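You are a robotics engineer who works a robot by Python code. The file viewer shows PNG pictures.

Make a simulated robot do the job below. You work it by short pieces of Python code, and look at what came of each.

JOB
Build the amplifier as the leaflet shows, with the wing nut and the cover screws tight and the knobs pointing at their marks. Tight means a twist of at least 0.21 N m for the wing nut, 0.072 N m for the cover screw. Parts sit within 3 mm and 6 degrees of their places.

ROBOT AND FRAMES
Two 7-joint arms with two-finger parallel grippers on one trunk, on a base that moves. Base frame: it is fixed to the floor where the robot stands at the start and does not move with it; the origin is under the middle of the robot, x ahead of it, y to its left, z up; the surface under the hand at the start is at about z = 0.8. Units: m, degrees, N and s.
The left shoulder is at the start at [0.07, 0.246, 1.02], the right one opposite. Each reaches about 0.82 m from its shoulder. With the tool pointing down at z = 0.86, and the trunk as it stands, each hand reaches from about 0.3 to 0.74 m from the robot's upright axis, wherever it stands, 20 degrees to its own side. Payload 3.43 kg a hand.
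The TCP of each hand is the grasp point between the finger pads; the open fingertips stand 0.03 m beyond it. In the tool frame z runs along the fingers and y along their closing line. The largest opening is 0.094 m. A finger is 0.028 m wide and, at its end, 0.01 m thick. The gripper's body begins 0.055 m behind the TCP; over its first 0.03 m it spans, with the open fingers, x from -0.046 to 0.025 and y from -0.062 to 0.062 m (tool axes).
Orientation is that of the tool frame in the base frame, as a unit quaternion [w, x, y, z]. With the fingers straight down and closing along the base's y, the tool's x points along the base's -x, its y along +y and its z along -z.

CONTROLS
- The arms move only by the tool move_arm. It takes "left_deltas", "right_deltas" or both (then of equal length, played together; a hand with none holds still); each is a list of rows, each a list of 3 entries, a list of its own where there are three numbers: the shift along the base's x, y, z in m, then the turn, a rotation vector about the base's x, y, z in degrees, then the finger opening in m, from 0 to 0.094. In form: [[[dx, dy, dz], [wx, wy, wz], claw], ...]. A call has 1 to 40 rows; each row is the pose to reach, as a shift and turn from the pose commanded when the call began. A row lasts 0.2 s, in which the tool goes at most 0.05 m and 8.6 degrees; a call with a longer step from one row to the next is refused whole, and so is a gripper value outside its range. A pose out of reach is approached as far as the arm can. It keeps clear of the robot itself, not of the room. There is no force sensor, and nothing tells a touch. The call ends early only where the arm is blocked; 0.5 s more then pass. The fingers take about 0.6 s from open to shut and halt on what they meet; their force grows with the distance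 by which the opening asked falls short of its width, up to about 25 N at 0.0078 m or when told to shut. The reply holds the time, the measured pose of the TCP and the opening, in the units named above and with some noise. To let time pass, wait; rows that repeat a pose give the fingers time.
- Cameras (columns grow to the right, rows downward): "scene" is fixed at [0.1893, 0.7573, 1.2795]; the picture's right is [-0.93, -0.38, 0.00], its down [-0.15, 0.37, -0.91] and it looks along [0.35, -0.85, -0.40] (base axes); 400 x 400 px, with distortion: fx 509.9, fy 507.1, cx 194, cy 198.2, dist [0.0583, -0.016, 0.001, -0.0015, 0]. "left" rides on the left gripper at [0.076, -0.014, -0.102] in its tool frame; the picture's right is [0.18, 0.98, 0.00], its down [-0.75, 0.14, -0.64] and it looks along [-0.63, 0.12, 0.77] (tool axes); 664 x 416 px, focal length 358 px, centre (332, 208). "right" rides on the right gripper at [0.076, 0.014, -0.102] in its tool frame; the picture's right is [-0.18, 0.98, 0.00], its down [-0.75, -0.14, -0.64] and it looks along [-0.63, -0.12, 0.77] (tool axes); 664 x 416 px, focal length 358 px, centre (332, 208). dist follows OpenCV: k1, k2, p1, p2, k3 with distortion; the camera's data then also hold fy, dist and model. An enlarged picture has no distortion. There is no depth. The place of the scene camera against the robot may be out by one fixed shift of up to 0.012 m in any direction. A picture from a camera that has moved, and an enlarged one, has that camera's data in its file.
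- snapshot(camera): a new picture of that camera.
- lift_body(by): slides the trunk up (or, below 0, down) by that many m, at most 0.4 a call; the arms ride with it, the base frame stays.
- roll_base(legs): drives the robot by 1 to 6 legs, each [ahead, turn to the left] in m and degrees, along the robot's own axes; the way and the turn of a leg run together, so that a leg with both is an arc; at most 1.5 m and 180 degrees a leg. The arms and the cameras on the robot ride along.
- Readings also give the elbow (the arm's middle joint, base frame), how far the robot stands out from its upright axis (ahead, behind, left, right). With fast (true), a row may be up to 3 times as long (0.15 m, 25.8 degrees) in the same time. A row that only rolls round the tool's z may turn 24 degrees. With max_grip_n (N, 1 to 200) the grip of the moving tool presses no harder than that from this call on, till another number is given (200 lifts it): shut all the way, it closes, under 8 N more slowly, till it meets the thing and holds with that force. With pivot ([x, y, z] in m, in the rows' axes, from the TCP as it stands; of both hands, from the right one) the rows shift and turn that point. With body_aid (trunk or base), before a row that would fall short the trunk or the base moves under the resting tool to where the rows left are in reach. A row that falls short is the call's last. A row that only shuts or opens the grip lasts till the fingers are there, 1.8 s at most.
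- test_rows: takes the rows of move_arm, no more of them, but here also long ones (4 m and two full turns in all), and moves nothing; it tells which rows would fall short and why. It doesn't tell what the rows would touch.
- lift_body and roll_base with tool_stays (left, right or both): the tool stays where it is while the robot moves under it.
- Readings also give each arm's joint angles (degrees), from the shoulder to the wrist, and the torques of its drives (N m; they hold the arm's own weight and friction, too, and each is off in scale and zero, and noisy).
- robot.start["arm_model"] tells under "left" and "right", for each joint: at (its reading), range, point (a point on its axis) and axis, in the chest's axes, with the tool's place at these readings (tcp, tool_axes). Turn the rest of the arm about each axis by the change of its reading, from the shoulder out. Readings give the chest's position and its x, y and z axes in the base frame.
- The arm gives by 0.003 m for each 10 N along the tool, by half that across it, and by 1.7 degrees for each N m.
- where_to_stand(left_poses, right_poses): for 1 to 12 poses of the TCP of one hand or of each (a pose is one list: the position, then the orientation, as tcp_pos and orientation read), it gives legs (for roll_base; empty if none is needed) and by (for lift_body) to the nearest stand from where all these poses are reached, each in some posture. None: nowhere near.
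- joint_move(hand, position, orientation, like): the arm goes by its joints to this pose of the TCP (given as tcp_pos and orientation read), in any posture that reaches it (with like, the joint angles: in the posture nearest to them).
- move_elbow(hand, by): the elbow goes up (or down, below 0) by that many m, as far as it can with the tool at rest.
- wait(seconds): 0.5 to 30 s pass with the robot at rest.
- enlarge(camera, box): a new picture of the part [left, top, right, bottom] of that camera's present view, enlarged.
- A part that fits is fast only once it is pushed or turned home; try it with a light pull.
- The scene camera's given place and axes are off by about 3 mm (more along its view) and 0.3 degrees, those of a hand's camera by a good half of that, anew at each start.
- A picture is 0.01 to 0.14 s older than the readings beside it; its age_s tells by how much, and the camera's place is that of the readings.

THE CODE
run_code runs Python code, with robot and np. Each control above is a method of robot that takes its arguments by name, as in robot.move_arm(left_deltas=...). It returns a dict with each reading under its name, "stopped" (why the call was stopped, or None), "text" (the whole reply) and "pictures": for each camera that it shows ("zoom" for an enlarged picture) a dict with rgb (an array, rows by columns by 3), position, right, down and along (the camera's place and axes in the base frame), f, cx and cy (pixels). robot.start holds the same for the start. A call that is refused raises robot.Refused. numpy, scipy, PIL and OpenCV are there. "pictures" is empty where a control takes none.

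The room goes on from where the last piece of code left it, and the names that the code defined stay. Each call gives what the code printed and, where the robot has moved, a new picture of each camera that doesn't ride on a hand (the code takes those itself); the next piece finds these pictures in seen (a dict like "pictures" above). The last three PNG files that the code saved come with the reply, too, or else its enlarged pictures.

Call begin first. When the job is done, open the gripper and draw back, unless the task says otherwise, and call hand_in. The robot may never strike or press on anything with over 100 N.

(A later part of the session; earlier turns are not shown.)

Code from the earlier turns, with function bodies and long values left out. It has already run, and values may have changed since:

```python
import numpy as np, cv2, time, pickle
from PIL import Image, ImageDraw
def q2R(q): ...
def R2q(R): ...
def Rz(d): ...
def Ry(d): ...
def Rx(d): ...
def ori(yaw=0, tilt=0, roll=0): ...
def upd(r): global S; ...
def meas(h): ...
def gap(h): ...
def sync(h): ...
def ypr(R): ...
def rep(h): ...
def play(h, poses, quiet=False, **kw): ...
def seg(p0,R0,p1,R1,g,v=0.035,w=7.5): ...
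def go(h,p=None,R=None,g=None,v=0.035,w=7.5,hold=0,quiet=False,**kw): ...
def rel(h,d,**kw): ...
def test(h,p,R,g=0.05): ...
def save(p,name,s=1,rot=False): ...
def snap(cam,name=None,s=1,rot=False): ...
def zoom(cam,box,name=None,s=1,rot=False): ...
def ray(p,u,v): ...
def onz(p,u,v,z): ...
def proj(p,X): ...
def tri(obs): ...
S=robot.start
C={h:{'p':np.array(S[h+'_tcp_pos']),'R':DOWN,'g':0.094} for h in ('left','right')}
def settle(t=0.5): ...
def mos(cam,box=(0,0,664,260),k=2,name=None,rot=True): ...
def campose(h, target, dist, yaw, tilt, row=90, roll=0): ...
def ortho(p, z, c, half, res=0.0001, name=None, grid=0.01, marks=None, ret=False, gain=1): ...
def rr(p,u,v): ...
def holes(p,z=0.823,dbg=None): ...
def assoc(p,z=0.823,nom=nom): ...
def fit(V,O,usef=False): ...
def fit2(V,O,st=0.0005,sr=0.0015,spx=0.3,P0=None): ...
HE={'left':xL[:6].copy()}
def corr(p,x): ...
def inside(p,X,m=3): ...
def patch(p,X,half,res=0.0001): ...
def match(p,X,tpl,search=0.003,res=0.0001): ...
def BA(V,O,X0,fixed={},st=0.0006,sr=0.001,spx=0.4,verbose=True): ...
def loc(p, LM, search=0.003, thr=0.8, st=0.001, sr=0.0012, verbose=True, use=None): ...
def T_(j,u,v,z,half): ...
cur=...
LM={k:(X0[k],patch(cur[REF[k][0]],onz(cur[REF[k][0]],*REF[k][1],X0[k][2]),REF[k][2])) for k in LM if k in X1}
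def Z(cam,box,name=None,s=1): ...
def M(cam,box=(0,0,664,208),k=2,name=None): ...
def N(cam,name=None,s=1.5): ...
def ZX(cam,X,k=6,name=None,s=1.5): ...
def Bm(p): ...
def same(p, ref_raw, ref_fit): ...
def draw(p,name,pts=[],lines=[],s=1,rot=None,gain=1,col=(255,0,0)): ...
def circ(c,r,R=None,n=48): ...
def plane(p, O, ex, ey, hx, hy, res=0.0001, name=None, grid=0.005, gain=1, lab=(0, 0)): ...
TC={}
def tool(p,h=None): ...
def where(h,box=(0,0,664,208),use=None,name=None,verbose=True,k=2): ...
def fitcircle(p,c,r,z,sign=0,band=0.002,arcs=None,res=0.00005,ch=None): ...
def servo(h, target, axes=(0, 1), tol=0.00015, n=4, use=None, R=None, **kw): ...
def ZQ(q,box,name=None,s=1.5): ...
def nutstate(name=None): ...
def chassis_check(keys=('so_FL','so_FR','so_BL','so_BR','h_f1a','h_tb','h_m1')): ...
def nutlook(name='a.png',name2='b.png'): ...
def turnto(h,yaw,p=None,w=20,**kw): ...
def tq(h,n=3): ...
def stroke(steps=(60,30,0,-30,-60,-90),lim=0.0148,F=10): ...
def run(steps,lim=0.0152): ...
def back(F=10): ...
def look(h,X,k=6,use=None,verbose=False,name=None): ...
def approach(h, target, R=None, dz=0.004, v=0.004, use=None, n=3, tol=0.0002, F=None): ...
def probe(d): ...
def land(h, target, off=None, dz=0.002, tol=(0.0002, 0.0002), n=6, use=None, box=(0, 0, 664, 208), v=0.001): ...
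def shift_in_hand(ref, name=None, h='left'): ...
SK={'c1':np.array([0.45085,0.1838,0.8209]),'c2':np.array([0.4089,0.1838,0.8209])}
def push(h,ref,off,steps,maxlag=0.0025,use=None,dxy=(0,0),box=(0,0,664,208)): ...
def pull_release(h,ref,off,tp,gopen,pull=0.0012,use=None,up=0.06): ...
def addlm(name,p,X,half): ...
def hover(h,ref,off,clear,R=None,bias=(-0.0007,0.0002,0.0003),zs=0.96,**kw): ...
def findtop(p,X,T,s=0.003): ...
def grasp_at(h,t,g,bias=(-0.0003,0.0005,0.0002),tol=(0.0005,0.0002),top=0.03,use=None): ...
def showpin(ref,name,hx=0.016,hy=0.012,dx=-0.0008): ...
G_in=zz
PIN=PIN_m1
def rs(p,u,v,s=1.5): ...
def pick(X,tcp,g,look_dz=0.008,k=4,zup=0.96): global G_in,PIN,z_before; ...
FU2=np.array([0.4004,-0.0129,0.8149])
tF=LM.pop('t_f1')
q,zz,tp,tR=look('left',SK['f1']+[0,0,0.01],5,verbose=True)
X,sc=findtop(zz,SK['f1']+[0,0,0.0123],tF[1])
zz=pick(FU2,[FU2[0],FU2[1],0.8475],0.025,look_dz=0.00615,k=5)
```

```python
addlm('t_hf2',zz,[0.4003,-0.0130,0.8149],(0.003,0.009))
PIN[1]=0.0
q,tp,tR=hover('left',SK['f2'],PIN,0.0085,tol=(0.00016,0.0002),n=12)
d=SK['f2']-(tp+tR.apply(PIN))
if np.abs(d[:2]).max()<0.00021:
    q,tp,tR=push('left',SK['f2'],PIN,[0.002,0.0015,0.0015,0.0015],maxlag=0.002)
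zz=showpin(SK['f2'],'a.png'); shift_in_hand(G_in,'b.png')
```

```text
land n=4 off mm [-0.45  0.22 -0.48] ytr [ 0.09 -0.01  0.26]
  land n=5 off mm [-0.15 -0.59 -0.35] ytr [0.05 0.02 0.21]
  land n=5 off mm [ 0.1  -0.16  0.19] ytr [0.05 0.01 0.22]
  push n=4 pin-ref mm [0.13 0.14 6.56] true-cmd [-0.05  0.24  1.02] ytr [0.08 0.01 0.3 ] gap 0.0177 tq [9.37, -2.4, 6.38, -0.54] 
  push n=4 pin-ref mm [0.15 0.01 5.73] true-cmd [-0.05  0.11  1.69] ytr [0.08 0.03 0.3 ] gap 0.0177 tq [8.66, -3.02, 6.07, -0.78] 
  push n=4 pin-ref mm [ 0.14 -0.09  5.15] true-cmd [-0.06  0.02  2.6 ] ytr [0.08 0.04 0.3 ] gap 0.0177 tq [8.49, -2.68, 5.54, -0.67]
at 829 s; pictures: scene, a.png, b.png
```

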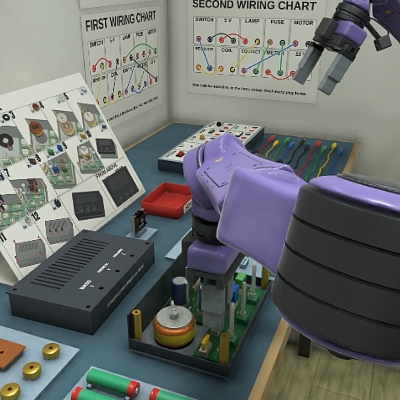

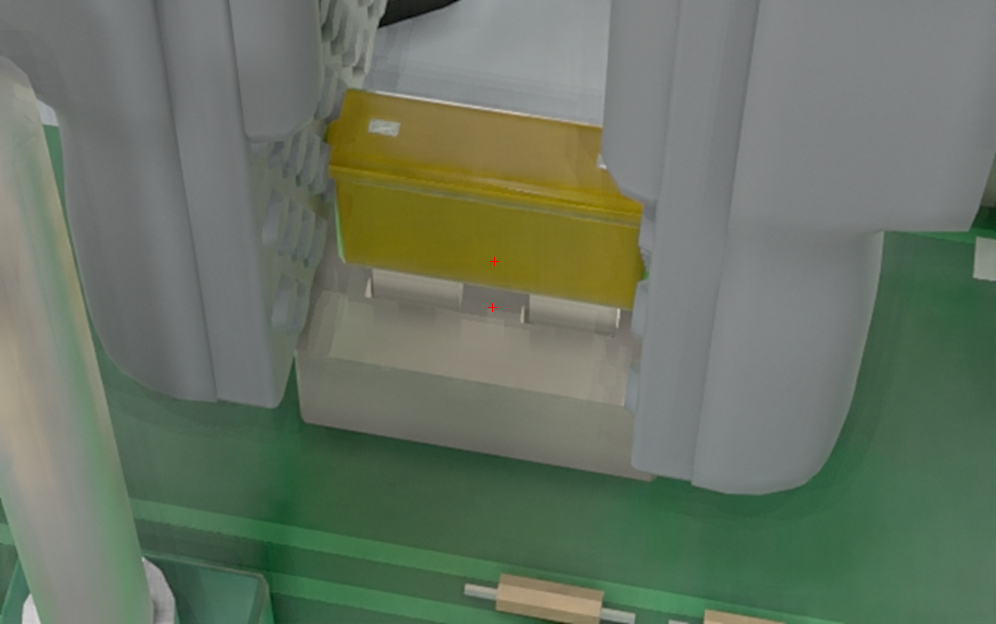

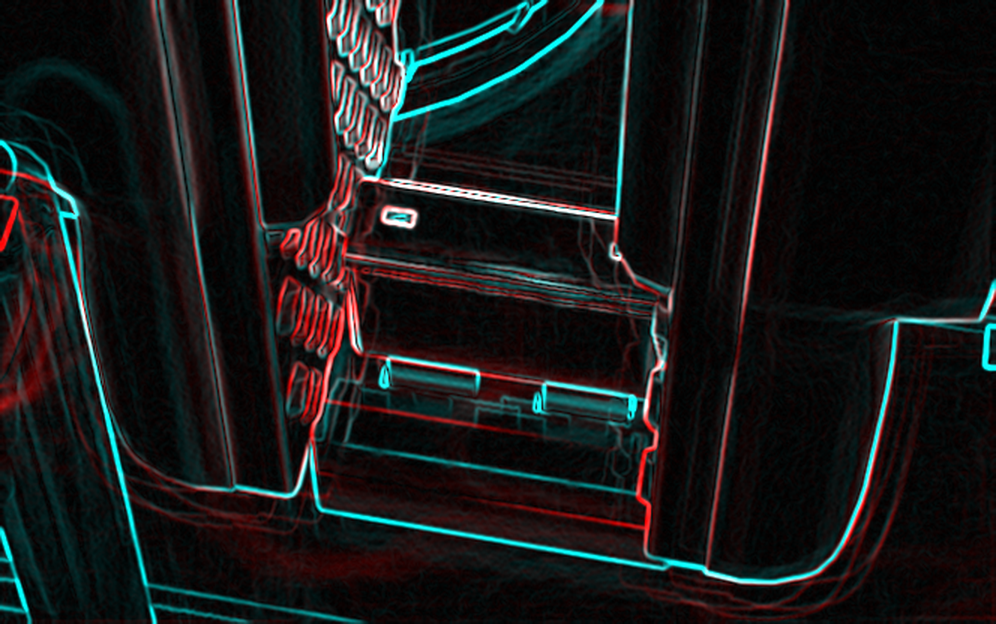

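```python
for k in ('h_f2a','h_f2b'): LM.pop(k,None)
q,tp,tR=push('left',SK['f2'],PIN,[0.0015]*9,maxlag=0.0068,dxy=(0,0.0002))
zz=showpin(SK['f2'],'a.png')
if (tp+tR.apply(PIN)-SK['f2'])[2]<0.0005:
    pull_release('left',SK['f2'],PIN,tp,0.023,pull=0.0016,up=0.08)
    p,R=campose('left',[0.41,0.184,0.83],0.27,-10,8,row=95); go('left',p,R,g=0.094); settle()
    q,tp,tR=where('left',name='b.png'); INS=q
    z=ZX('scene',[0.41,0.184,0.83],3,'c.png',2)
```

```text
push n=4 pin-ref mm [ 0.15 -0.05  4.11] true-cmd [-0.13 -0.09  3.06] ytr [0.09 0.19 0.2 ] gap 0.0177 tq [7.55, -2.44, 4.47, -0.22] 
  push n=4 pin-ref mm [ 0.14 -0.06  3.33] true-cmd [-0.12 -0.18  3.78] ytr [0.11 0.15 0.34] gap 0.0177 tq [7.25, -3.02, 4.4, -0.07] 
  push n=4 pin-ref mm [ 0.16 -0.11  1.03] true-cmd [-0.11 -0.24  2.99] ytr [0.09 0.15 0.36] gap 0.0177 tq [7.23, -2.57, 4.7, -0.04] 
  push n=4 pin-ref mm [ 0.1   0.01 -0.09] true-cmd [-0.15 -0.04  3.37] ytr [0.1  0.13 0.22] gap 0.0177 tq [7.16, -2.53, 4.08, -0.04] 
  push n=4 pin-ref mm [ 0.09  0.01 -0.17] true-cmd [-0.19 -0.03  4.79] ytr [0.1  0.18 0.2 ] gap 0.0177 tq [6.57, -2.4, 3.42, 0.33] 
  push n=4 pin-ref mm [ 0.15 -0.01 -0.24] true-cmd [-0.16 -0.16  6.22] ytr [0.08 0.22 0.39] gap 0.0177 tq [6.02, -2.99, 3.25, 0.57] 
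  push n=4 pin-ref mm [ 0.15 -0.08 -0.37] true-cmd [-0.2  -0.26  7.59] ytr [0.06 0.29 0.44] gap 0.0177 tq [4.57, -2.9, 1.87, 1.05] 
  pull: rose mm 0.22 true-cmd [-0.27  0.17 -0.98]
left t=844.3 p [0.3635 0.189  0.9722] ytr [-10.01   8.17   0.02] gap 0.0939 err mm [-1.2  1.9 -0.6] deg [-0.01 -0.17 -0.  ] stopped: None
loc n=24/25 med 0.22 px dpos mm [-0.1  -0.76 -1.16] deg [0.03 0.08 0.06]
 true tcp [0.364  0.1881 0.9725] -cmd mm [-0.67  0.99 -0.39] ytr [-9.89  8.12 -0.05]
at 845 s; pictures: scene, a.png, b.png, c.png
```

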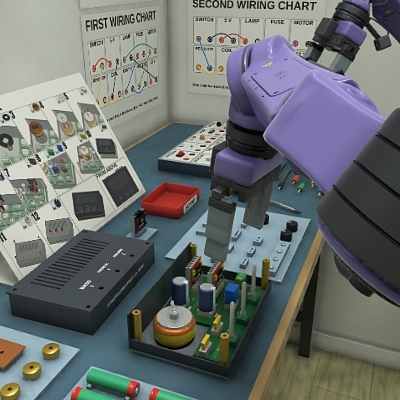

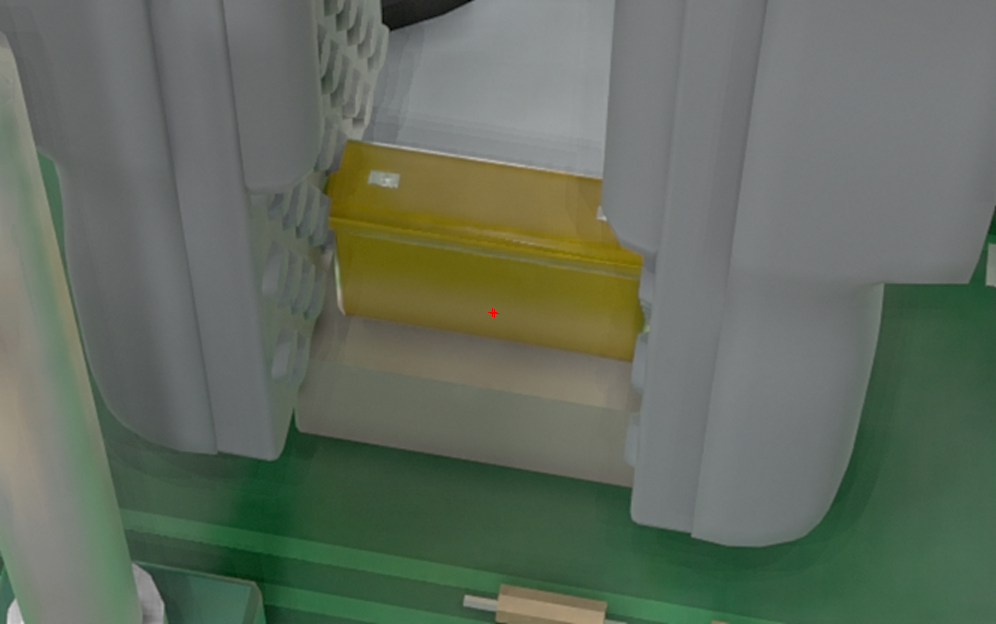

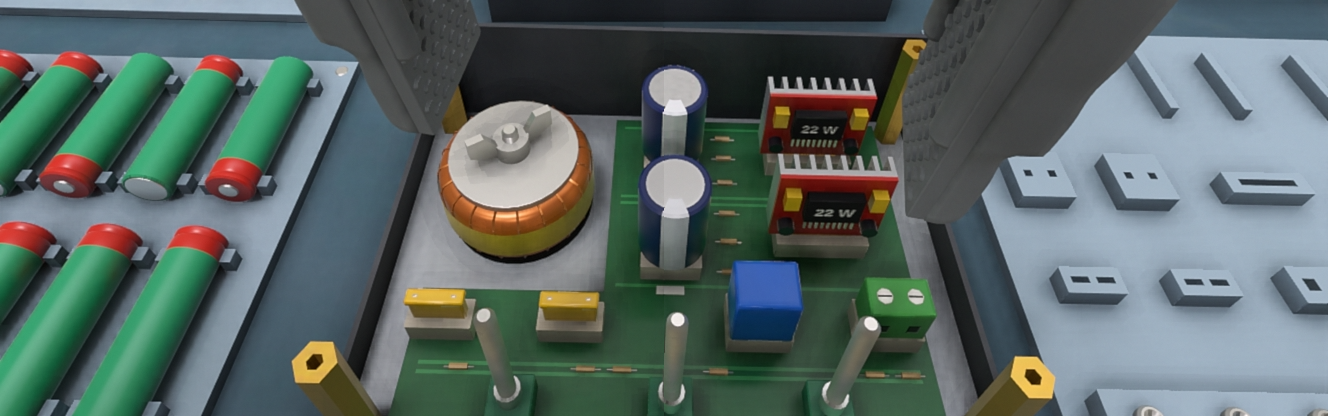

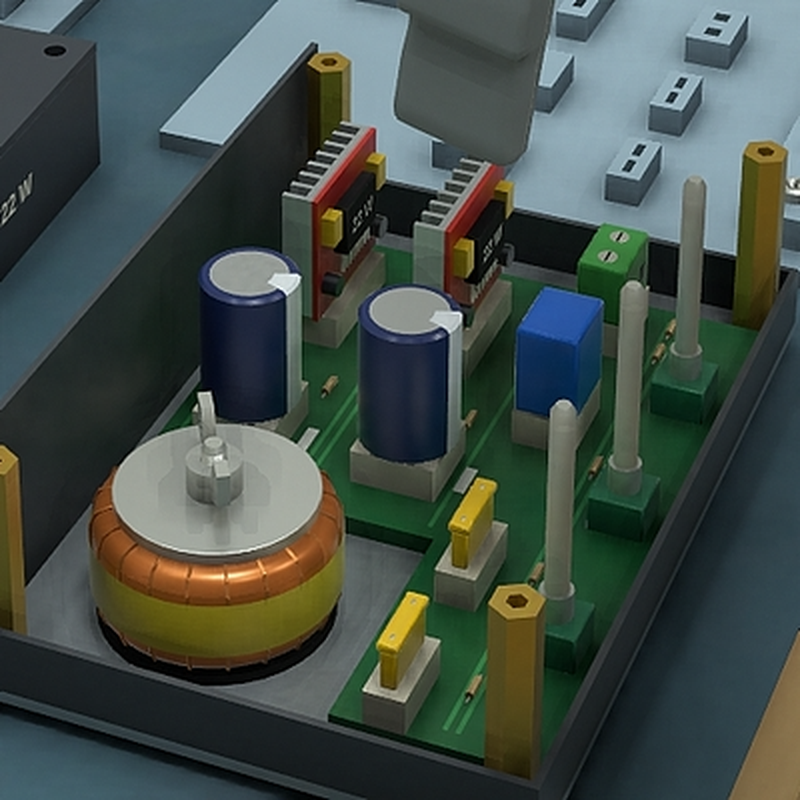

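```python
pickle.dump((LM,HE,TC,SK),open('model2.pkl','wb'))
VC=[]
for y,t,d,TT in [(-10,-5,0.30,[0.57,0.18,0.84]),(-10,-25,0.30,[0.62,0.18,0.84]),(-100,5,0.30,[0.61,0.20,0.83])]:
    p,R=campose('left',TT,d,y,t); print(p,test('left',p,R,0.094)[:150]); go('left',p,R); settle()
    q,tp,tR=where('left'); VC.append(q)
save(VC[0],'a.png',1,True); save(VC[1],'b.png',1,True); save(VC[2],'c.png',1,True)
```

```text
[0.5521 0.1768 1.0191] every row is in reach
left t=846.6 p [0.5498 0.1785 1.0188] ytr [-9.89 -5.15 -0.33] gap 0.0939 err mm [-2.3  1.7 -0.3] deg [-0.3   0.21  0.13] stopped: None
loc: too few landmarks []
 true tcp [0.5514 0.177  1.0192] -cmd mm [-0.72  0.2   0.17] ytr [-9.82 -4.87 -0.26]
[0.6634 0.166  1.0141] left hand would fall short: row 2, 3 (row 2: joint 6 at its end (1 is at the shoulder); short by 0.012 m and 2.0 degrees; no clear posture reaches the
left t=848.4 p [0.6124 0.1715 1.0156] ytr [-10.08 -15.8   -0.01] gap 0.0939 err mm [-51.    5.5   1.5] deg [-1.61 -9.05 -0.07] stopped: None
loc: too few landmarks []
 true tcp [0.6132 0.171  1.0163] -cmd mm [-50.24   4.99   2.21] ytr [-10.02 -15.76  -0.02]
[0.6121 0.2483 1.0034] every row is in reach
left t=852.0 p [0.562  0.2542 1.0059] ytr [-99.9   14.01   0.07] gap 0.0939 err mm [-50.1   5.9   2.5] deg [-8.89  1.49  0.12] stopped: None
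loc n=7/7 med 0.19 px dpos mm [-0.62  0.58  0.24] deg [-0.04 -0.02 -0.02]
 true tcp [0.5624 0.2542 1.0057] -cmd mm [-49.75   5.96   2.35] ytr [-99.83  14.01  -0.06]
at 852 s; pictures: scene, a.png, b.png, c.png
```

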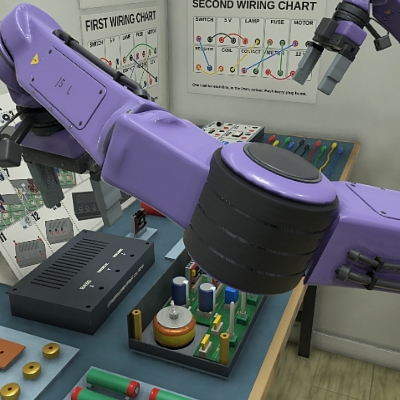

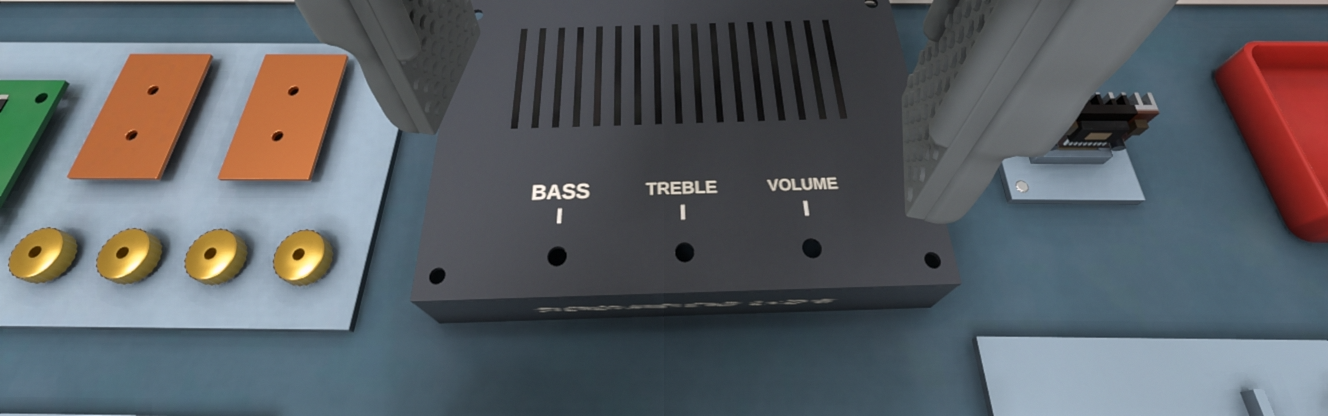

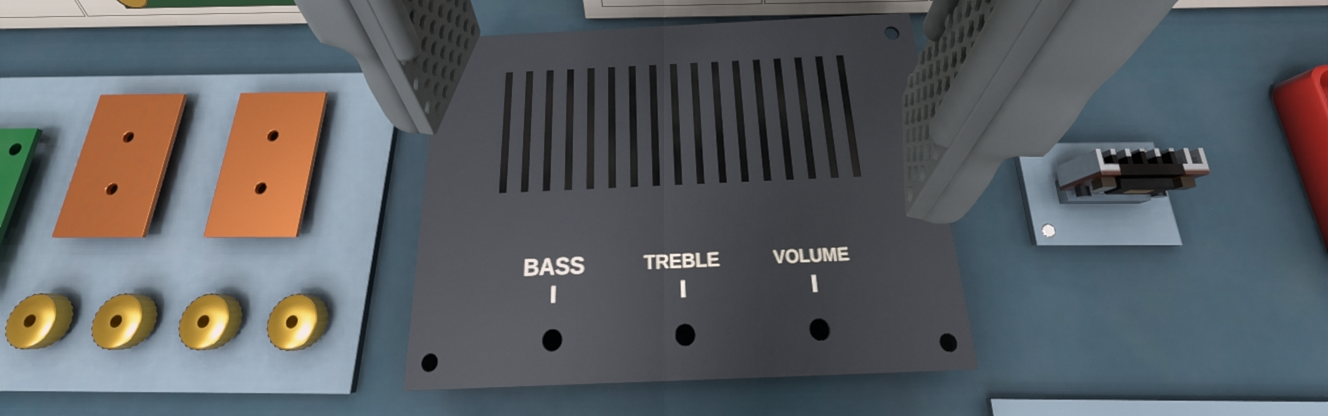

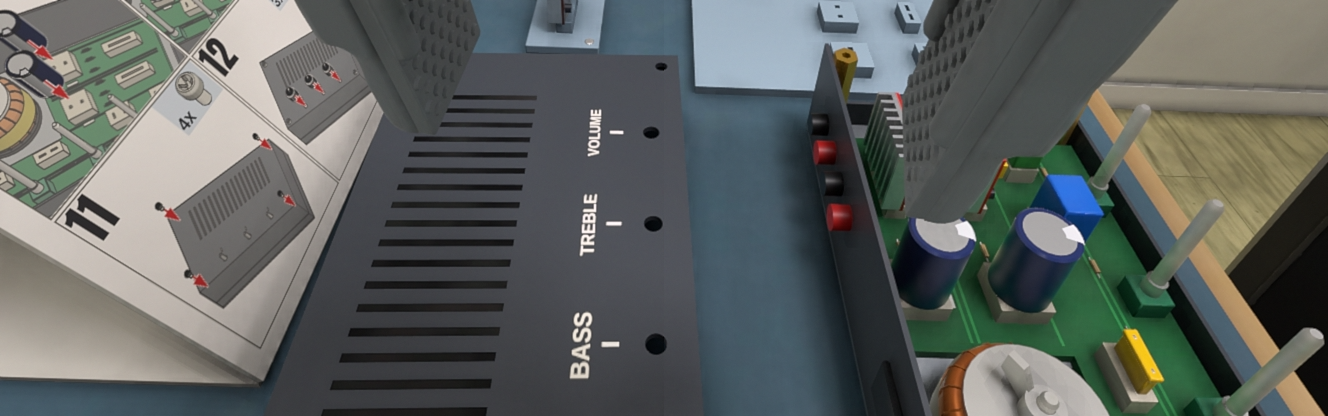

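```python
h12=r'''
class Short(Exception): pass
def check(h,r,lim=0.012):
    p,R=meas(h); e=np.linalg.norm(p-C[h]['p']); a=np.degrees((R*C[h]['R'].inv()).magnitude())
    if r['stopped'] or e>lim or a>2.5 or 'short' in r['text']:
        print('!!',h,'stopped:',r['stopped'],'err mm %.1f deg %.1f'%(e*1000,a)); print(r['text'][:400]); sync(h); return False
    return True
def play(h,poses,quiet=False,**kw):
    r=None; i=0
    while i<len(poses):
        p0,R0=C[h]['p'],C[h]['R']; ch=[]
        for q in poses[i:i+40]:
            if (q[1]*R0.inv()).magnitude()>np.radians(170) and ch: break
            ch.append(q)
        i+=len(ch)
        rows=[[[float(x) for x in p-p0],[float(x) for x in (R*R0.inv()).as_rotvec(degrees=True)],float(g)] for p,R,g in ch]
        r=upd(robot.move_arm(**{h+'_deltas':rows},**kw))
        C[h]['p']=np.array(ch[-1][0],float); C[h]['R']=ch[-1][1]; C[h]['g']=ch[-1][2]
        if not check(h,r): raise Short(h)
    if not quiet: rep(h)
    return r
def go2(pl=None,pr=None,Rl=None,Rr=None,v=0.01,w=5,gl=None,gr=None,hold=0,quiet=False,**kw):
    T={'left':(pl,Rl,gl),'right':(pr,Rr,gr)}; n=1; D={}
    for h,(p,R,g) in T.items():
        c=C[h]; p=c['p'] if p is None else np.array(p,float); R=c['R'] if R is None else R; g=c['g'] if g is None else g
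        rv=(R*c['R'].inv()).as_rotvec(degrees=True); D[h]=(p,R,g,p-c['p'],rv)
        n=max(n,int(np.ceil(np.linalg.norm(p-c['p'])/v-1e-6)),int(np.ceil(np.linalg.norm(rv)/w-1e-6)))
    assert n+hold<=40
    rows={h:[[[float(x) for x in d*min(k,n)/n],[float(x) for x in rv*min(k,n)/n],float(g)] for k in range(1,n+1+hold)] for h,(p,R,g,d,rv) in D.items()}
    r=upd(robot.move_arm(left_deltas=rows['left'],right_deltas=rows['right'],**kw))
    for h,(p,R,g,d,rv) in D.items(): C[h].update(p=p,R=R,g=g)
    ok=[check(h,r) for h in D]
    if not all(ok): raise Short('both')
    if not quiet: rep('left'); rep('right')
    return r
'''
open('helpers.py','a').write(h12); exec(h12)
C['left']['p']=tp-[-0.0005,0.0005,0]; C['left']['R']=tR
obs={'FL':[(0,437,275.5),(1,429.5,362.5)],'FR':[(0,932.5,260),(1,948,342.5),(2,661,66)],'BR':[(1,891.5,33)],'h0':[(0,557,256.5),(1,552,340),(2,655.5,344)],'h1':[(0,684.5,252),(1,685,335),(2,653,224)],'h2':[(0,811.5,248),(1,819.5,329.5),(2,651,132.5)]}
for k,v in obs.items():
    if len(v)>1: print(k,*tri([rr(VC[j],u,w) for j,u,w in v]))
ortho(VC[1],0.842,(0.615,0.175),(0.09,0.14),0.00025,'a.png')
ortho(VC[2],0.842,(0.615,0.175),(0.09,0.14),0.00025,'b.png')
```

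```text
FL [0.5523 0.2681 0.8435] [0.1321 0.1321]
FR [0.5601 0.0775 0.8413] [0.7136 0.3708 0.365 ]
h0 [0.5602 0.2234 0.8408] [0.522  0.2847 0.2552]
h1 [0.5622 0.1735 0.8407] [0.7394 0.3714 0.4018]
h2 [0.5642 0.1237 0.841 ] [0.6973 0.3148 0.4071]
at 852 s; pictures: a.png, b.png
```

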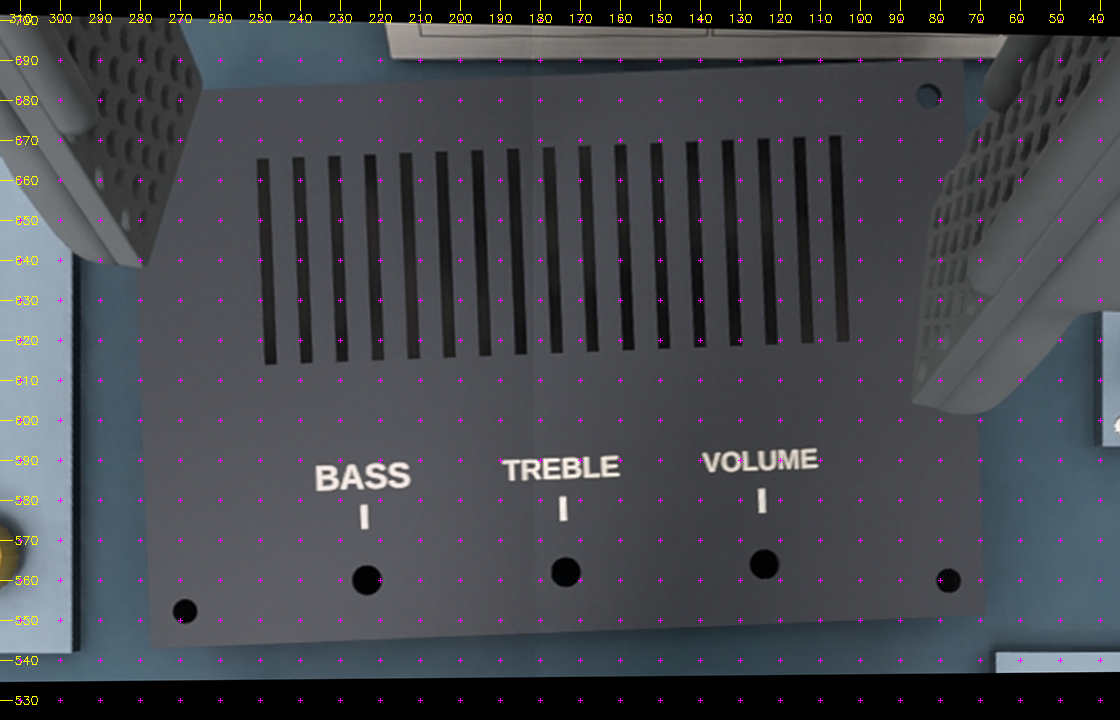

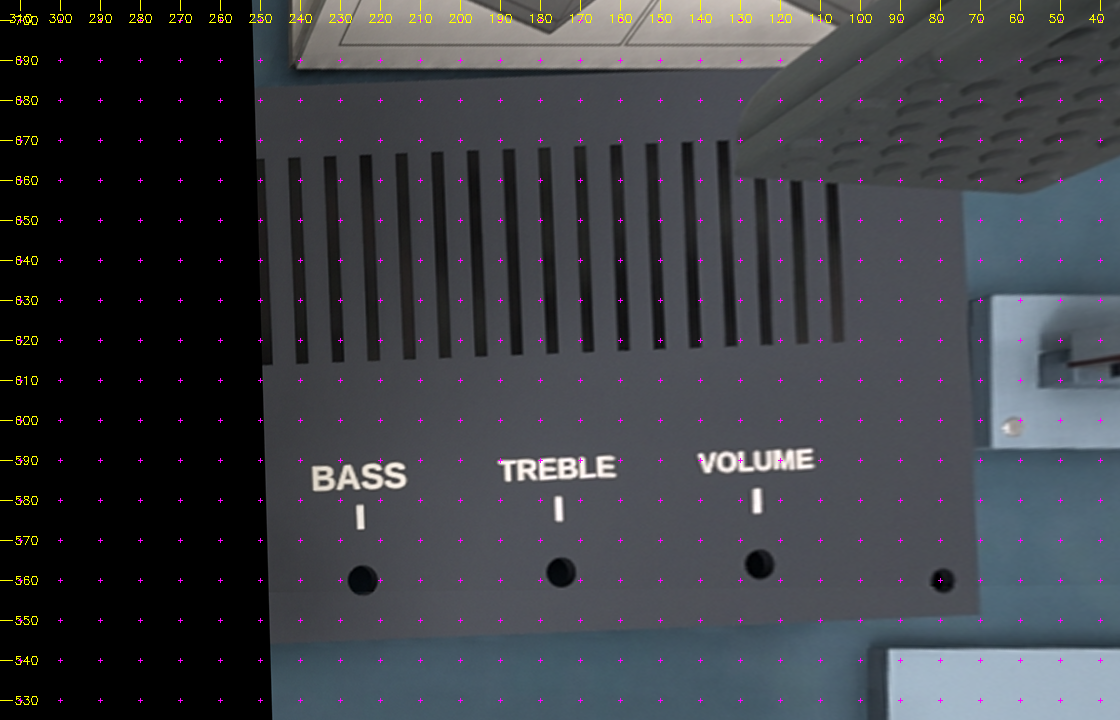

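```python
CV=np.array([0.6166,0.1759,0.8415]); CY=2.3
def sides(c,yaw,half,z):
    u=Rz(yaw).apply([0,1,0]); a=np.array(c)+u*half; b=np.array(c)-u*half; a[2]=b[2]=z
    return a,b,ori(-90+yaw,0),ori(90+yaw,0)
pl,pr,Rl,Rr=sides(CV,CY,0.125,0.95)
print(pl,pr)
go('left',pl,Rl,g=0.08)
def testpath(h,pts):
    ps=[];p0,R0=C[h]['p'],C[h]['R']
    for p,R in pts: ps+=seg(p0,R0,p,R,0.08,0.048,8.4); p0,R0=np.array(p),R
    rows=[[[float(x) for x in p-C[h]['p']],[float(x) for x in (R*C[h]['R'].inv()).as_rotvec(degrees=True)],g] for p,R,g in ps]
    return len(rows),robot.test_rows(**{h+'_deltas':rows})['text']
A=sides(CV,CY,0.119,0.85); B=sides(CV,CY,0.119,0.94); Cc=sides([0.41,0.184,0],0,0.119,0.94); Dd=sides([0.41,0.184,0],0,0.119,0.87)
print(testpath('left',[(x[0],x[2]) for x in (A,B,Cc,Dd)]))
print(testpath('right',[([0.50,-0.10,1.02],ori(90,0)),(pr,Rr)]+[(x[1],x[3]) for x in (A,B,Cc,Dd)]))
```

```text
[0.6116 0.3008 0.95  ] [0.6216 0.051  0.95  ]
left t=853.6 p [0.6098 0.2994 0.9517] ytr [-87.73   0.16  -0.  ] gap 0.0801 err mm [-1.8 -1.4  1.7] deg [-0.16 -0.   -0.03] stopped: None
(12, 'every row is in reach')
(24, 'right hand would fall short: row 12, 13, 14, 15, 16, 17 (row 12: joint 2 at its end (1 is at the shoulder); short by 0.014 m and 0.0 degrees; another posture of the arm reaches the last pose; with body_aid the robot looks for a place from which the rows are in reach)')
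at 854 s; pictures: scene
```

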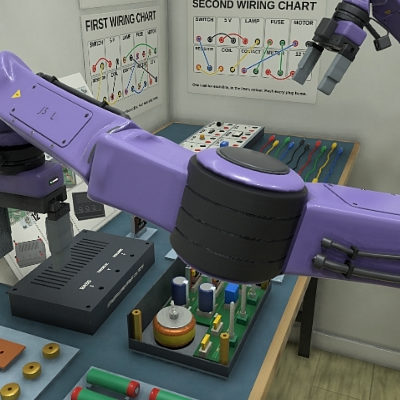

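```python
def P7(p,R): return [float(x) for x in p]+R2q(R)
E=sides(CV,CY,0.135,0.96)
r=robot.where_to_stand(left_poses=[P7(x[0],x[2]) for x in (A,B,Cc,Dd,E)],right_poses=[P7(x[1],x[3]) for x in (A,B,Cc,Dd,E)])
print(r['text'][:600]); print(S['stands out'],S['robot x, y, heading'])
p=N('right','a.png')
```

```text
legs: [[0.0, 63.4], [0.1677, 0.0], [0.0, -63.4]]
by: 0.1
[0.668, 0.272, 0.483, 0.603] [0.0005, 0.0014, 0.0]
at 854 s; pictures: scene, a.png
```

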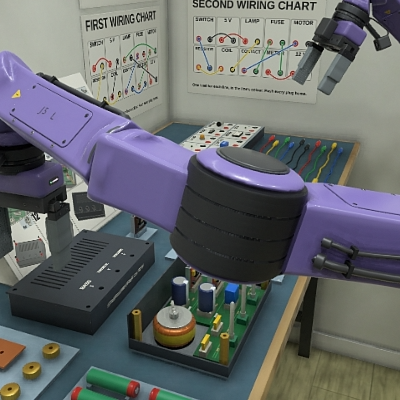

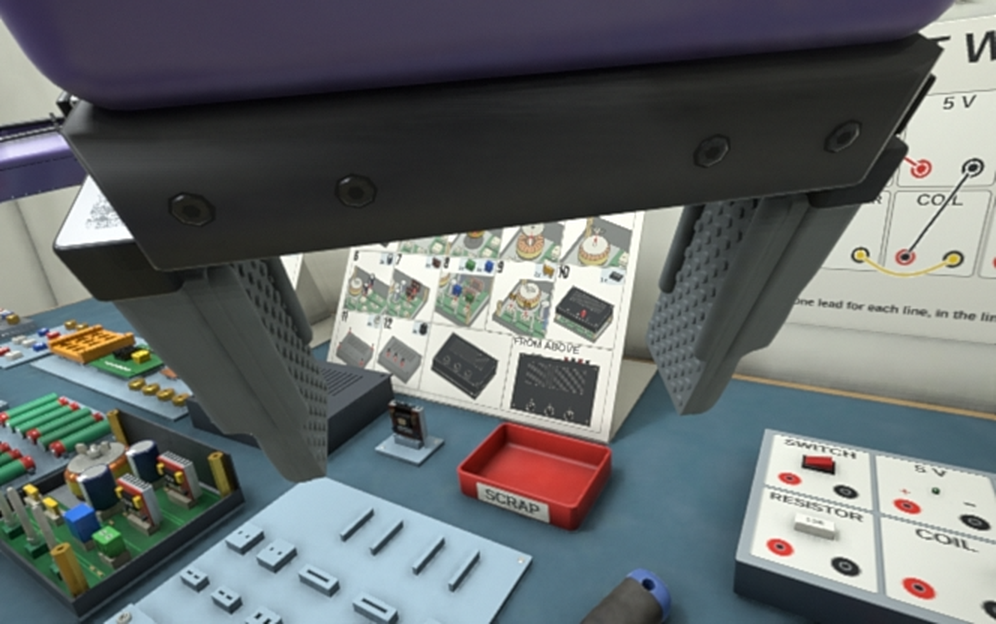

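```python
go('left',[0.61,0.30,1.03]); go('left',[0.48,0.20,1.06],ori(-90,0))
go('right',[0.42,-0.28,1.06],ori(60,0))
r=upd(robot.roll_base(legs=[[0.0,18.0]])); print(r['text'][:900])
settle(); sync('left'); sync('right')
for h in C: C[h]['R']=ori(ypr(C[h]['R'])[0],0); rep(h)
print(testpath('left',[(x[0],x[2]) for x in (E,A,B,Cc,Dd)]))
print(testpath('right',[(x[1],x[3]) for x in (E,A,B,Cc,Dd)]))
```

```text
left t=854.8 p [0.6081 0.3009 1.0305] ytr [-87.73   0.08   0.08] gap 0.0801 err mm [-1.9  0.9  0.5] deg [-0.08 -0.08 -0.03] stopped: None
left t=856.4 p [0.4781 0.2007 1.0604] ytr [-90.16   0.08   0.08] gap 0.0801 err mm [-1.9  0.7  0.4] deg [-0.08 -0.08 -0.16] stopped: None
right t=858.1 p [ 0.4212 -0.28    1.0604] ytr [60.16  0.24 -0.27] gap 0.0941 err mm [1.2 0.  0.4] deg [ 0.07 -0.36  0.16] stopped: None
t: 859.9
left_tcp_pos: [0.3935, 0.3385, 1.0598]
left_orientation: [0.001, 0.59, 0.808, 0.0]
left_finger_gap: 0.0801
left_joint angles: [131.6, 44.3, 73.9, 94.2, -14.7, -127.2, 3.8]
left_joint torques: [13.5, -0.68, 7.49, -2.16, -0.03, -0.31, 0.05]
left_elbow: [0.1005, 0.4834, 1.1678]
right_tcp_pos: [0.486, -0.1373, 1.0595]
right_orientation: [0.003, -0.63, 0.776, 0.0]
right_finger_gap: 0.0941
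right_joint angles: [132.9, 63.0, 78.5, 107.5, -8.5, -140.6, 41.6]
right_joint torques: [13.1, -3.61, 8.48, -1.48, 0.1, -0.09, -0.07]
right_elbow: [0.3343, -0.4103, 1.1279]
trunk travel left (down, up): [-0.603, 0.237]
robot x, y, heading: [-0.0051, 0.0011, 18.1]
stands out: [0.533, 0.272, 0.503, 0.561]
chest position: [-0.0005, 0.0006, 1.0238]
chest axes: [[0.9515, 0.3077, -0.0002], [-0.3077, 0.9515, -0.0004], [0.0001, 0.0004, 1.0]]
left t=860.4 p [0.3936 0.3381 1.06  ] ytr [-72.43  -0.     0.  ] gap 0.0801 err mm [0. 0. 0.] deg [0. 0. 0.] stopped: None
right t=860.4 p [ 0.486  -0.1377  1.0595] ytr [78.14  0.27 -0.22] gap 0.0941 err mm [0. 0. 0.] deg [ 0.22 -0.27 -0.  ] stopped: None
(18, 'left hand would fall short: row 6, 11 (row 6: the arm is stretched; short by 0.01 m and 1.0 degrees; another posture of the arm reaches the last pose; with body_aid the robot looks for a place from which the rows are in reach)')
(18, 'every row is in reach')
at 860 s; pictures: scene
```

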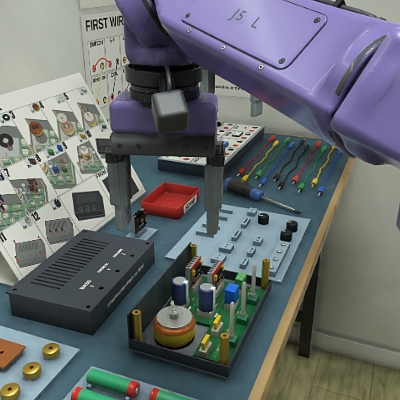

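```python
r=upd(robot.lift_body(by=0.06)); print(r['stopped'])
r=upd(robot.roll_base(legs=[[0.035,0.0]])); print(r['stopped'],S['robot x, y, heading'],S['chest position'])
settle(); sync('left'); sync('right')
for h in C: C[h]['R']=ori(ypr(C[h]['R'])[0],0); rep(h)
print(testpath('left',[(x[0],x[2]) for x in (E,A,B,Cc,Dd)]))
print(testpath('right',[(x[1],x[3]) for x in (E,A,B,Cc,Dd)]))
```

```text
None
None [0.0296, 0.0132, 17.8] [0.0316, 0.0098, 1.0813]
left t=863.7 p [0.4245 0.3483 1.1195] ytr [-72.34  -0.     0.  ] gap 0.0801 err mm [0. 0. 0.] deg [0. 0. 0.] stopped: None
right t=863.7 p [ 0.5187 -0.1271  1.1205] ytr [78.14  0.27 -0.22] gap 0.0941 err mm [0. 0. 0.] deg [ 0.22 -0.27 -0.  ] stopped: None
(18, 'every row is in reach')
(18, 'every row is in reach')
at 864 s; pictures: scene
```

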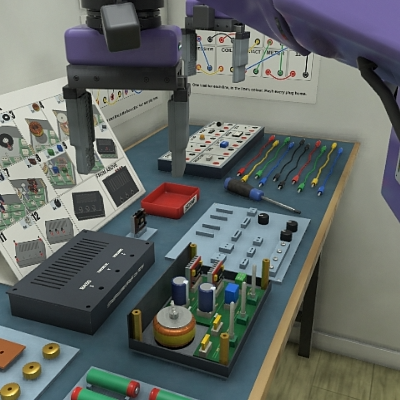

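```python
F=sides([0.41,0.184,0],0,0.135,0.98)
go2(F[0],F[1],F[2],F[3],v=0.03,w=7,gl=0.08,gr=0.08); settle()
for h in ('left','right'):
    p=M(h); q=loc(p,LM,search=0.007,st=0.003,sr=0.004); tp,tR=tool(q,h); print(h,np.round((tp-C[h]['p'])*1000,2),np.round(ypr(tR),2),np.round((tR*C[h]['R'].inv()).as_rotvec(degrees=True),2),S[h+'_elbow'])
    save(q,h+'.png',1,True)
```

```text
left t=866.1 p [0.4107 0.3197 0.9799] ytr [-89.84  -0.16   0.  ] gap 0.0801 err mm [ 0.7  0.7 -0.1] deg [0.16 0.   0.16] stopped: None
right t=866.1 p [0.4106 0.05   0.9797] ytr [90.    0.16 -0.32] gap 0.08 err mm [ 0.6  1.  -0.3] deg [ 0.16 -0.32  0.  ] stopped: None
loc n=7/7 med 0.26 px dpos mm [-0.84 -0.17  0.72] deg [-0.04  0.03 -0.01]
left [ 0.29 -0.17  0.86] [-89.85  -0.09  -0.07] [0.09 0.07 0.15] [0.1418, 0.5176, 1.163]
loc n=13/13 med 0.23 px dpos mm [ 0.14 -1.32 -0.86] deg [0.03 0.04 0.02]
right [ 0.77  0.95 -0.96] [90.06  0.2  -0.1 ] [ 0.2  -0.1   0.06] [0.4401, -0.2866, 1.1708]
at 867 s; pictures: scene, left.png, right.png
```

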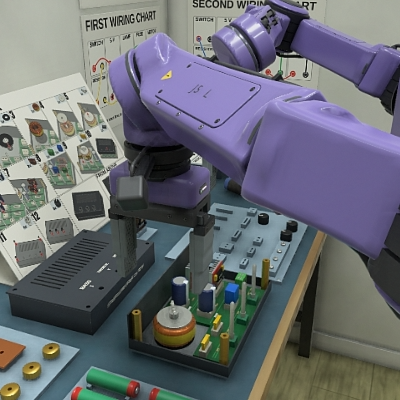

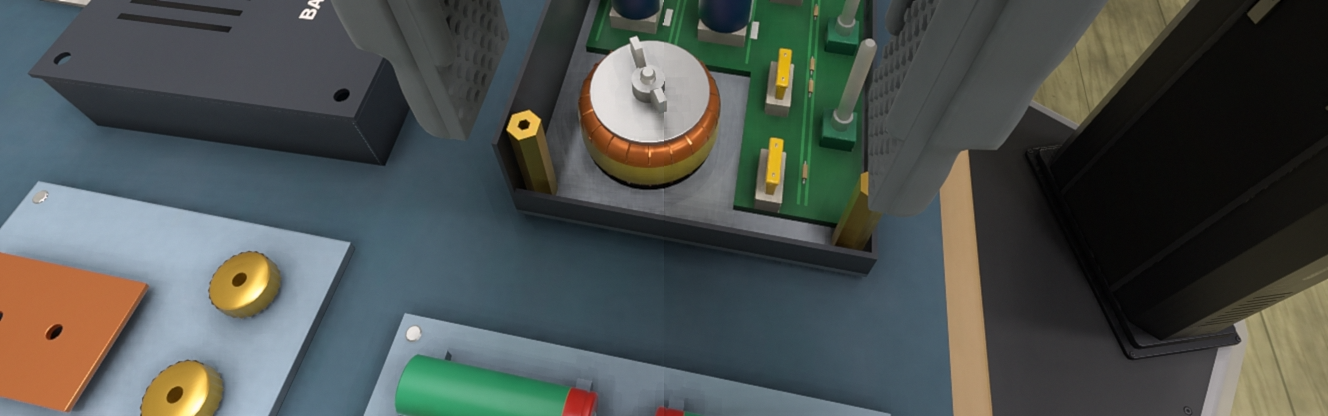

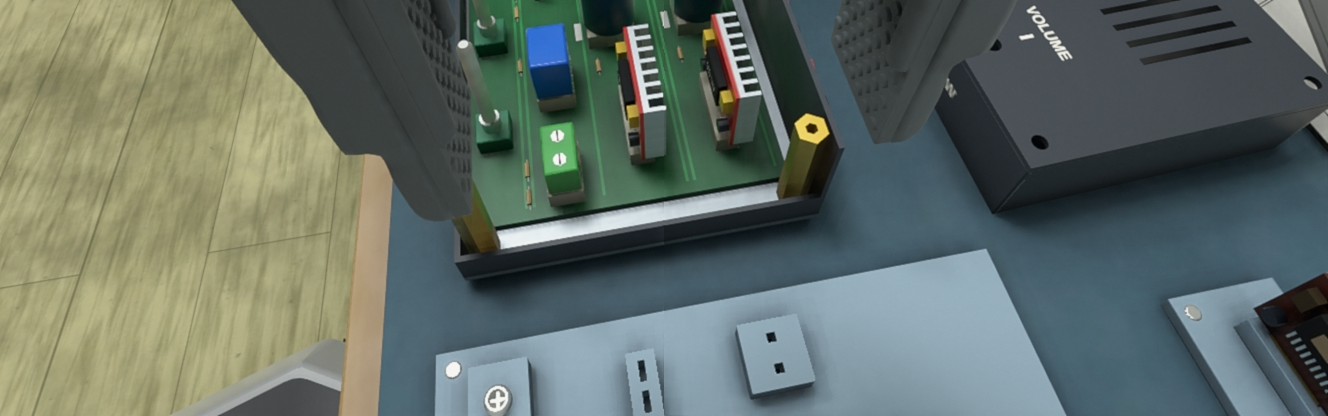

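```python
F=sides([0.41,0.184,0],0,0.105,0.94)
go2(F[0],F[1],F[2],F[3],v=0.02,gl=0.05,gr=0.05); settle()
ims=[];QQ={}
for h,pts in (('left',[(0.4707,0.2796),(0.3503,0.2796)]),('right',[(0.4707,0.0884),(0.3503,0.0884)])):
    q,tp,tR=where(h); QQ[h]=q
    for x,y in pts:
        zz=same(ZX(h,[x,y,0.8618],6),q['raw'],q)
        ims.append(ortho(zz,0.8618,(x,y),0.012,0.00005,grid=0.005,gain=1.5))
Image.fromarray(np.vstack([np.hstack(ims[0::2]),np.hstack(ims[1::2])])).save('a.png')
a=ortho(QQ['left'],0.822,(0.41,0.30),(0.085,0.04),0.0002,grid=0.01,gain=1.6); b=ortho(QQ['right'],0.822,(0.41,0.07),(0.085,0.04),0.0002,grid=0.01,gain=1.6)
Image.fromarray(np.hstack([a,b])).save('b.png')
save(QQ['left'],'c.png',1,True)
```

```text
left t=867.8 p [0.4113 0.2892 0.9414] ytr [-89.84  -0.16  -0.16] gap 0.0501 err mm [1.3 0.2 1.4] deg [0.16 0.16 0.16] stopped: None
right t=867.8 p [0.4093 0.0806 0.9406] ytr [90.    0.16 -0.16] gap 0.0499 err mm [-0.7  1.6  0.6] deg [ 0.16 -0.16  0.  ] stopped: None
loc n=5/5 med 0.10 px dpos mm [-0.56 -0.07 -0.07] deg [ 0.01 -0.01 -0.05]
 true tcp [0.4112 0.289  0.941 ] -cmd mm [ 1.19 -0.03  1.02] ytr [-89.79  -0.1   -0.22]
loc n=8/8 med 0.15 px dpos mm [-0.12 -1.19  0.48] deg [ 0.08  0.02 -0.01]
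 true tcp [0.4104 0.08   0.9395] -cmd mm [ 0.44  0.96 -0.45] ytr [90.06  0.25 -0.12]
at 868 s; pictures: scene, a.png, b.png, c.png
```

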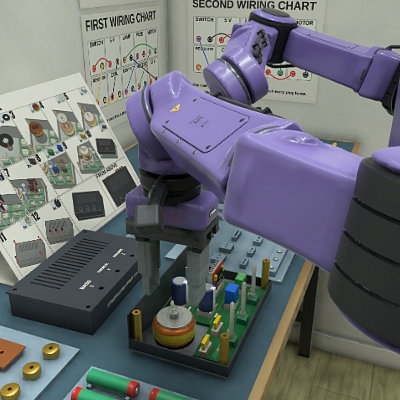

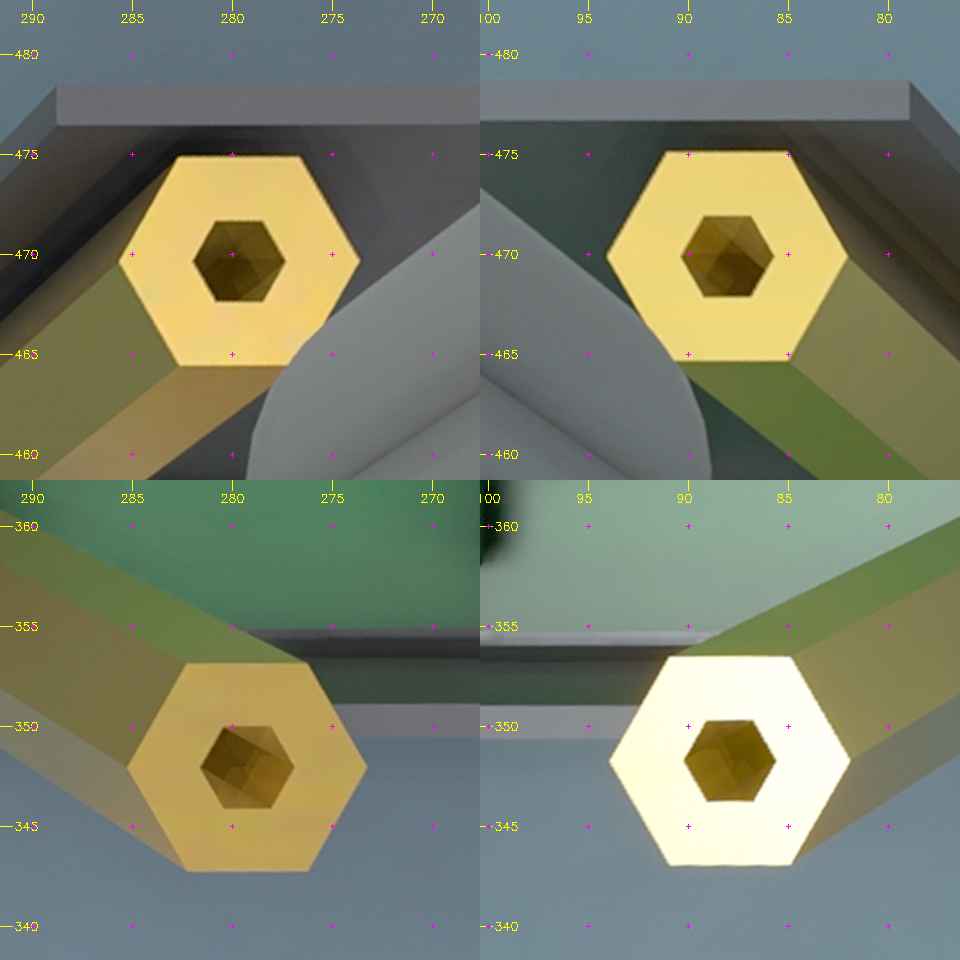

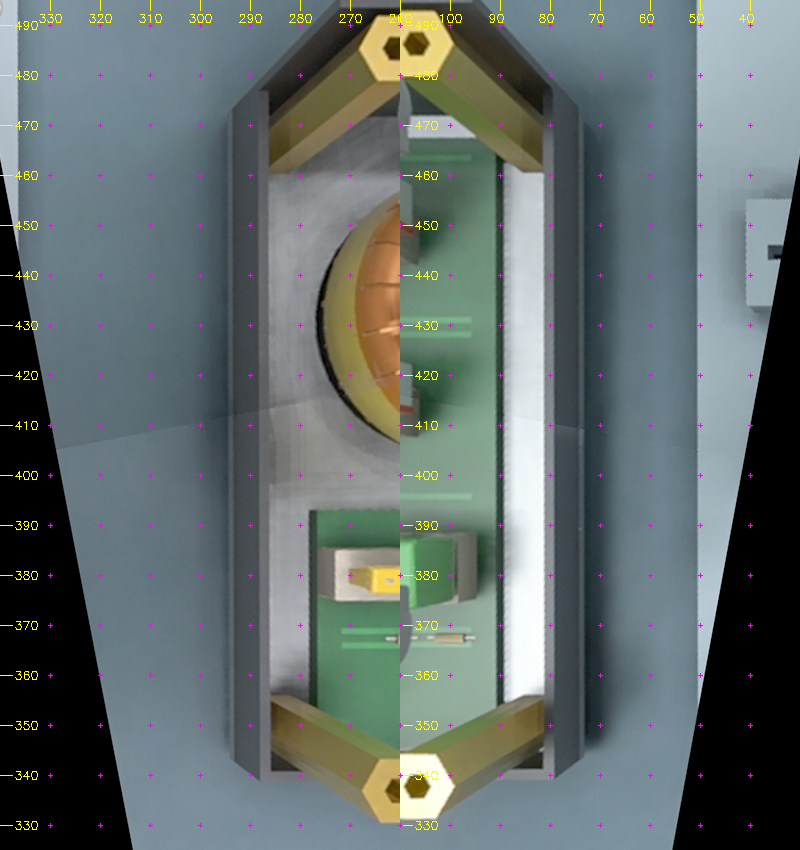

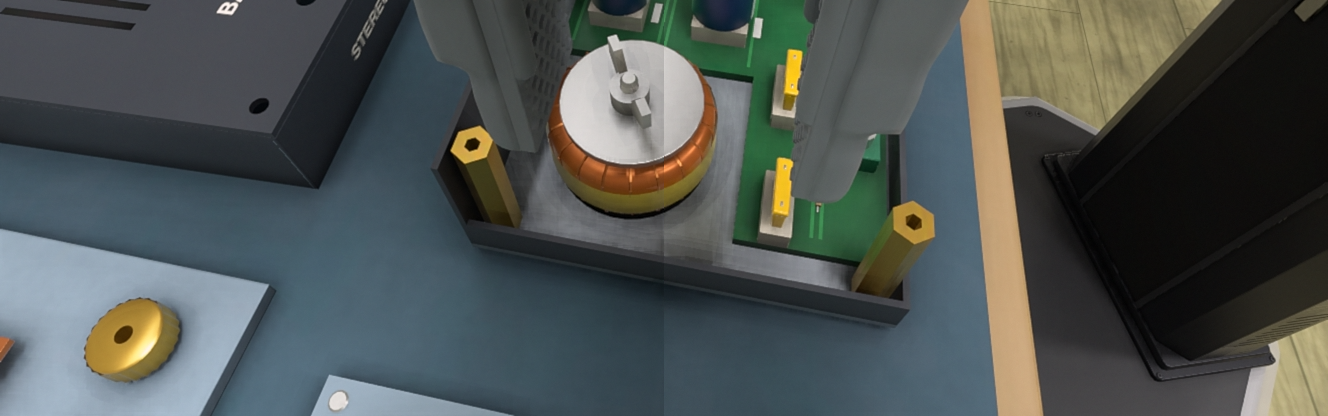

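```python
SO={'BL':np.array([0.4697,0.2796,0.8618]),'BR':np.array([0.4699,0.0880,0.8618]),'FL':np.array([0.3480,0.2793,0.8618]),'FR':np.array([0.3483,0.0879,0.8618])}
CH=np.mean(list(SO.values()),0); print(CH)
qL=QQ['left']
for nm,(u,v,z,hf) in {'w_riv':(338,400,0.8061,0.004),'w_c1':(328,378,0.806,0.003),'w_c2':(268,285,0.806,0.003),'w_nut':(123,334,0.815,0.005)}.items():
    X=onz(*rr(qL,u,v),z); T_=patch(qL,X,(hf,hf)); ob=[(qL,*proj(qL,X))]
    for p in (cur[0],cur[7],cur[9],cur[10],cur[11],cur[1],INS):
        uv,sc=match(p,X,T_,0.003)
        if sc>0.8: ob.append((p,*uv))
    if len(ob)>2:
        X2,e=tri(ob); print(nm,X,X2,e); X=onz(qL,*ob[0][1:],X2[2])
    else: print(nm,X,'few')
    addlm(nm,qL,X,hf)
go2(*sides([0.41,0.184,0],0,0.125,0.95),v=0.02,gl=0.08,gr=0.08,quiet=True)
go2(*sides(CV,CY,0.125,0.95),v=0.03,quiet=True); go2(*sides(CV,CY,0.125,0.91),v=0.02); settle()
QC={h:M(h) for h in C}
save(QC['left'],'a.png',1,True); save(QC['right'],'b.png',1,True)
```

```text
[0.409  0.1837 0.8618]
w_riv [0.5004 0.3402 0.8061] few
w_c1 [0.5062 0.3353 0.806 ] [0.5064 0.3352 0.806 ] [0.185  0.0543 0.1727 0.0808 0.1794]
w_c2 [0.5384 0.3138 0.806 ] few
w_nut [0.5678 0.337  0.815 ] few
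left t=872.5 p [0.6129 0.3016 0.9104] ytr [-87.89  -0.16   0.17] gap 0.0798 err mm [1.3 0.8 0.4] deg [ 0.17 -0.16 -0.19] stopped: None
right t=872.5 p [0.6222 0.0507 0.9095] ytr [91.95  0.4  -0.25] gap 0.0799 err mm [ 0.6 -0.3 -0.5] deg [ 0.41 -0.23 -0.36] stopped: None
at 873 s; pictures: scene, a.png, b.png
```

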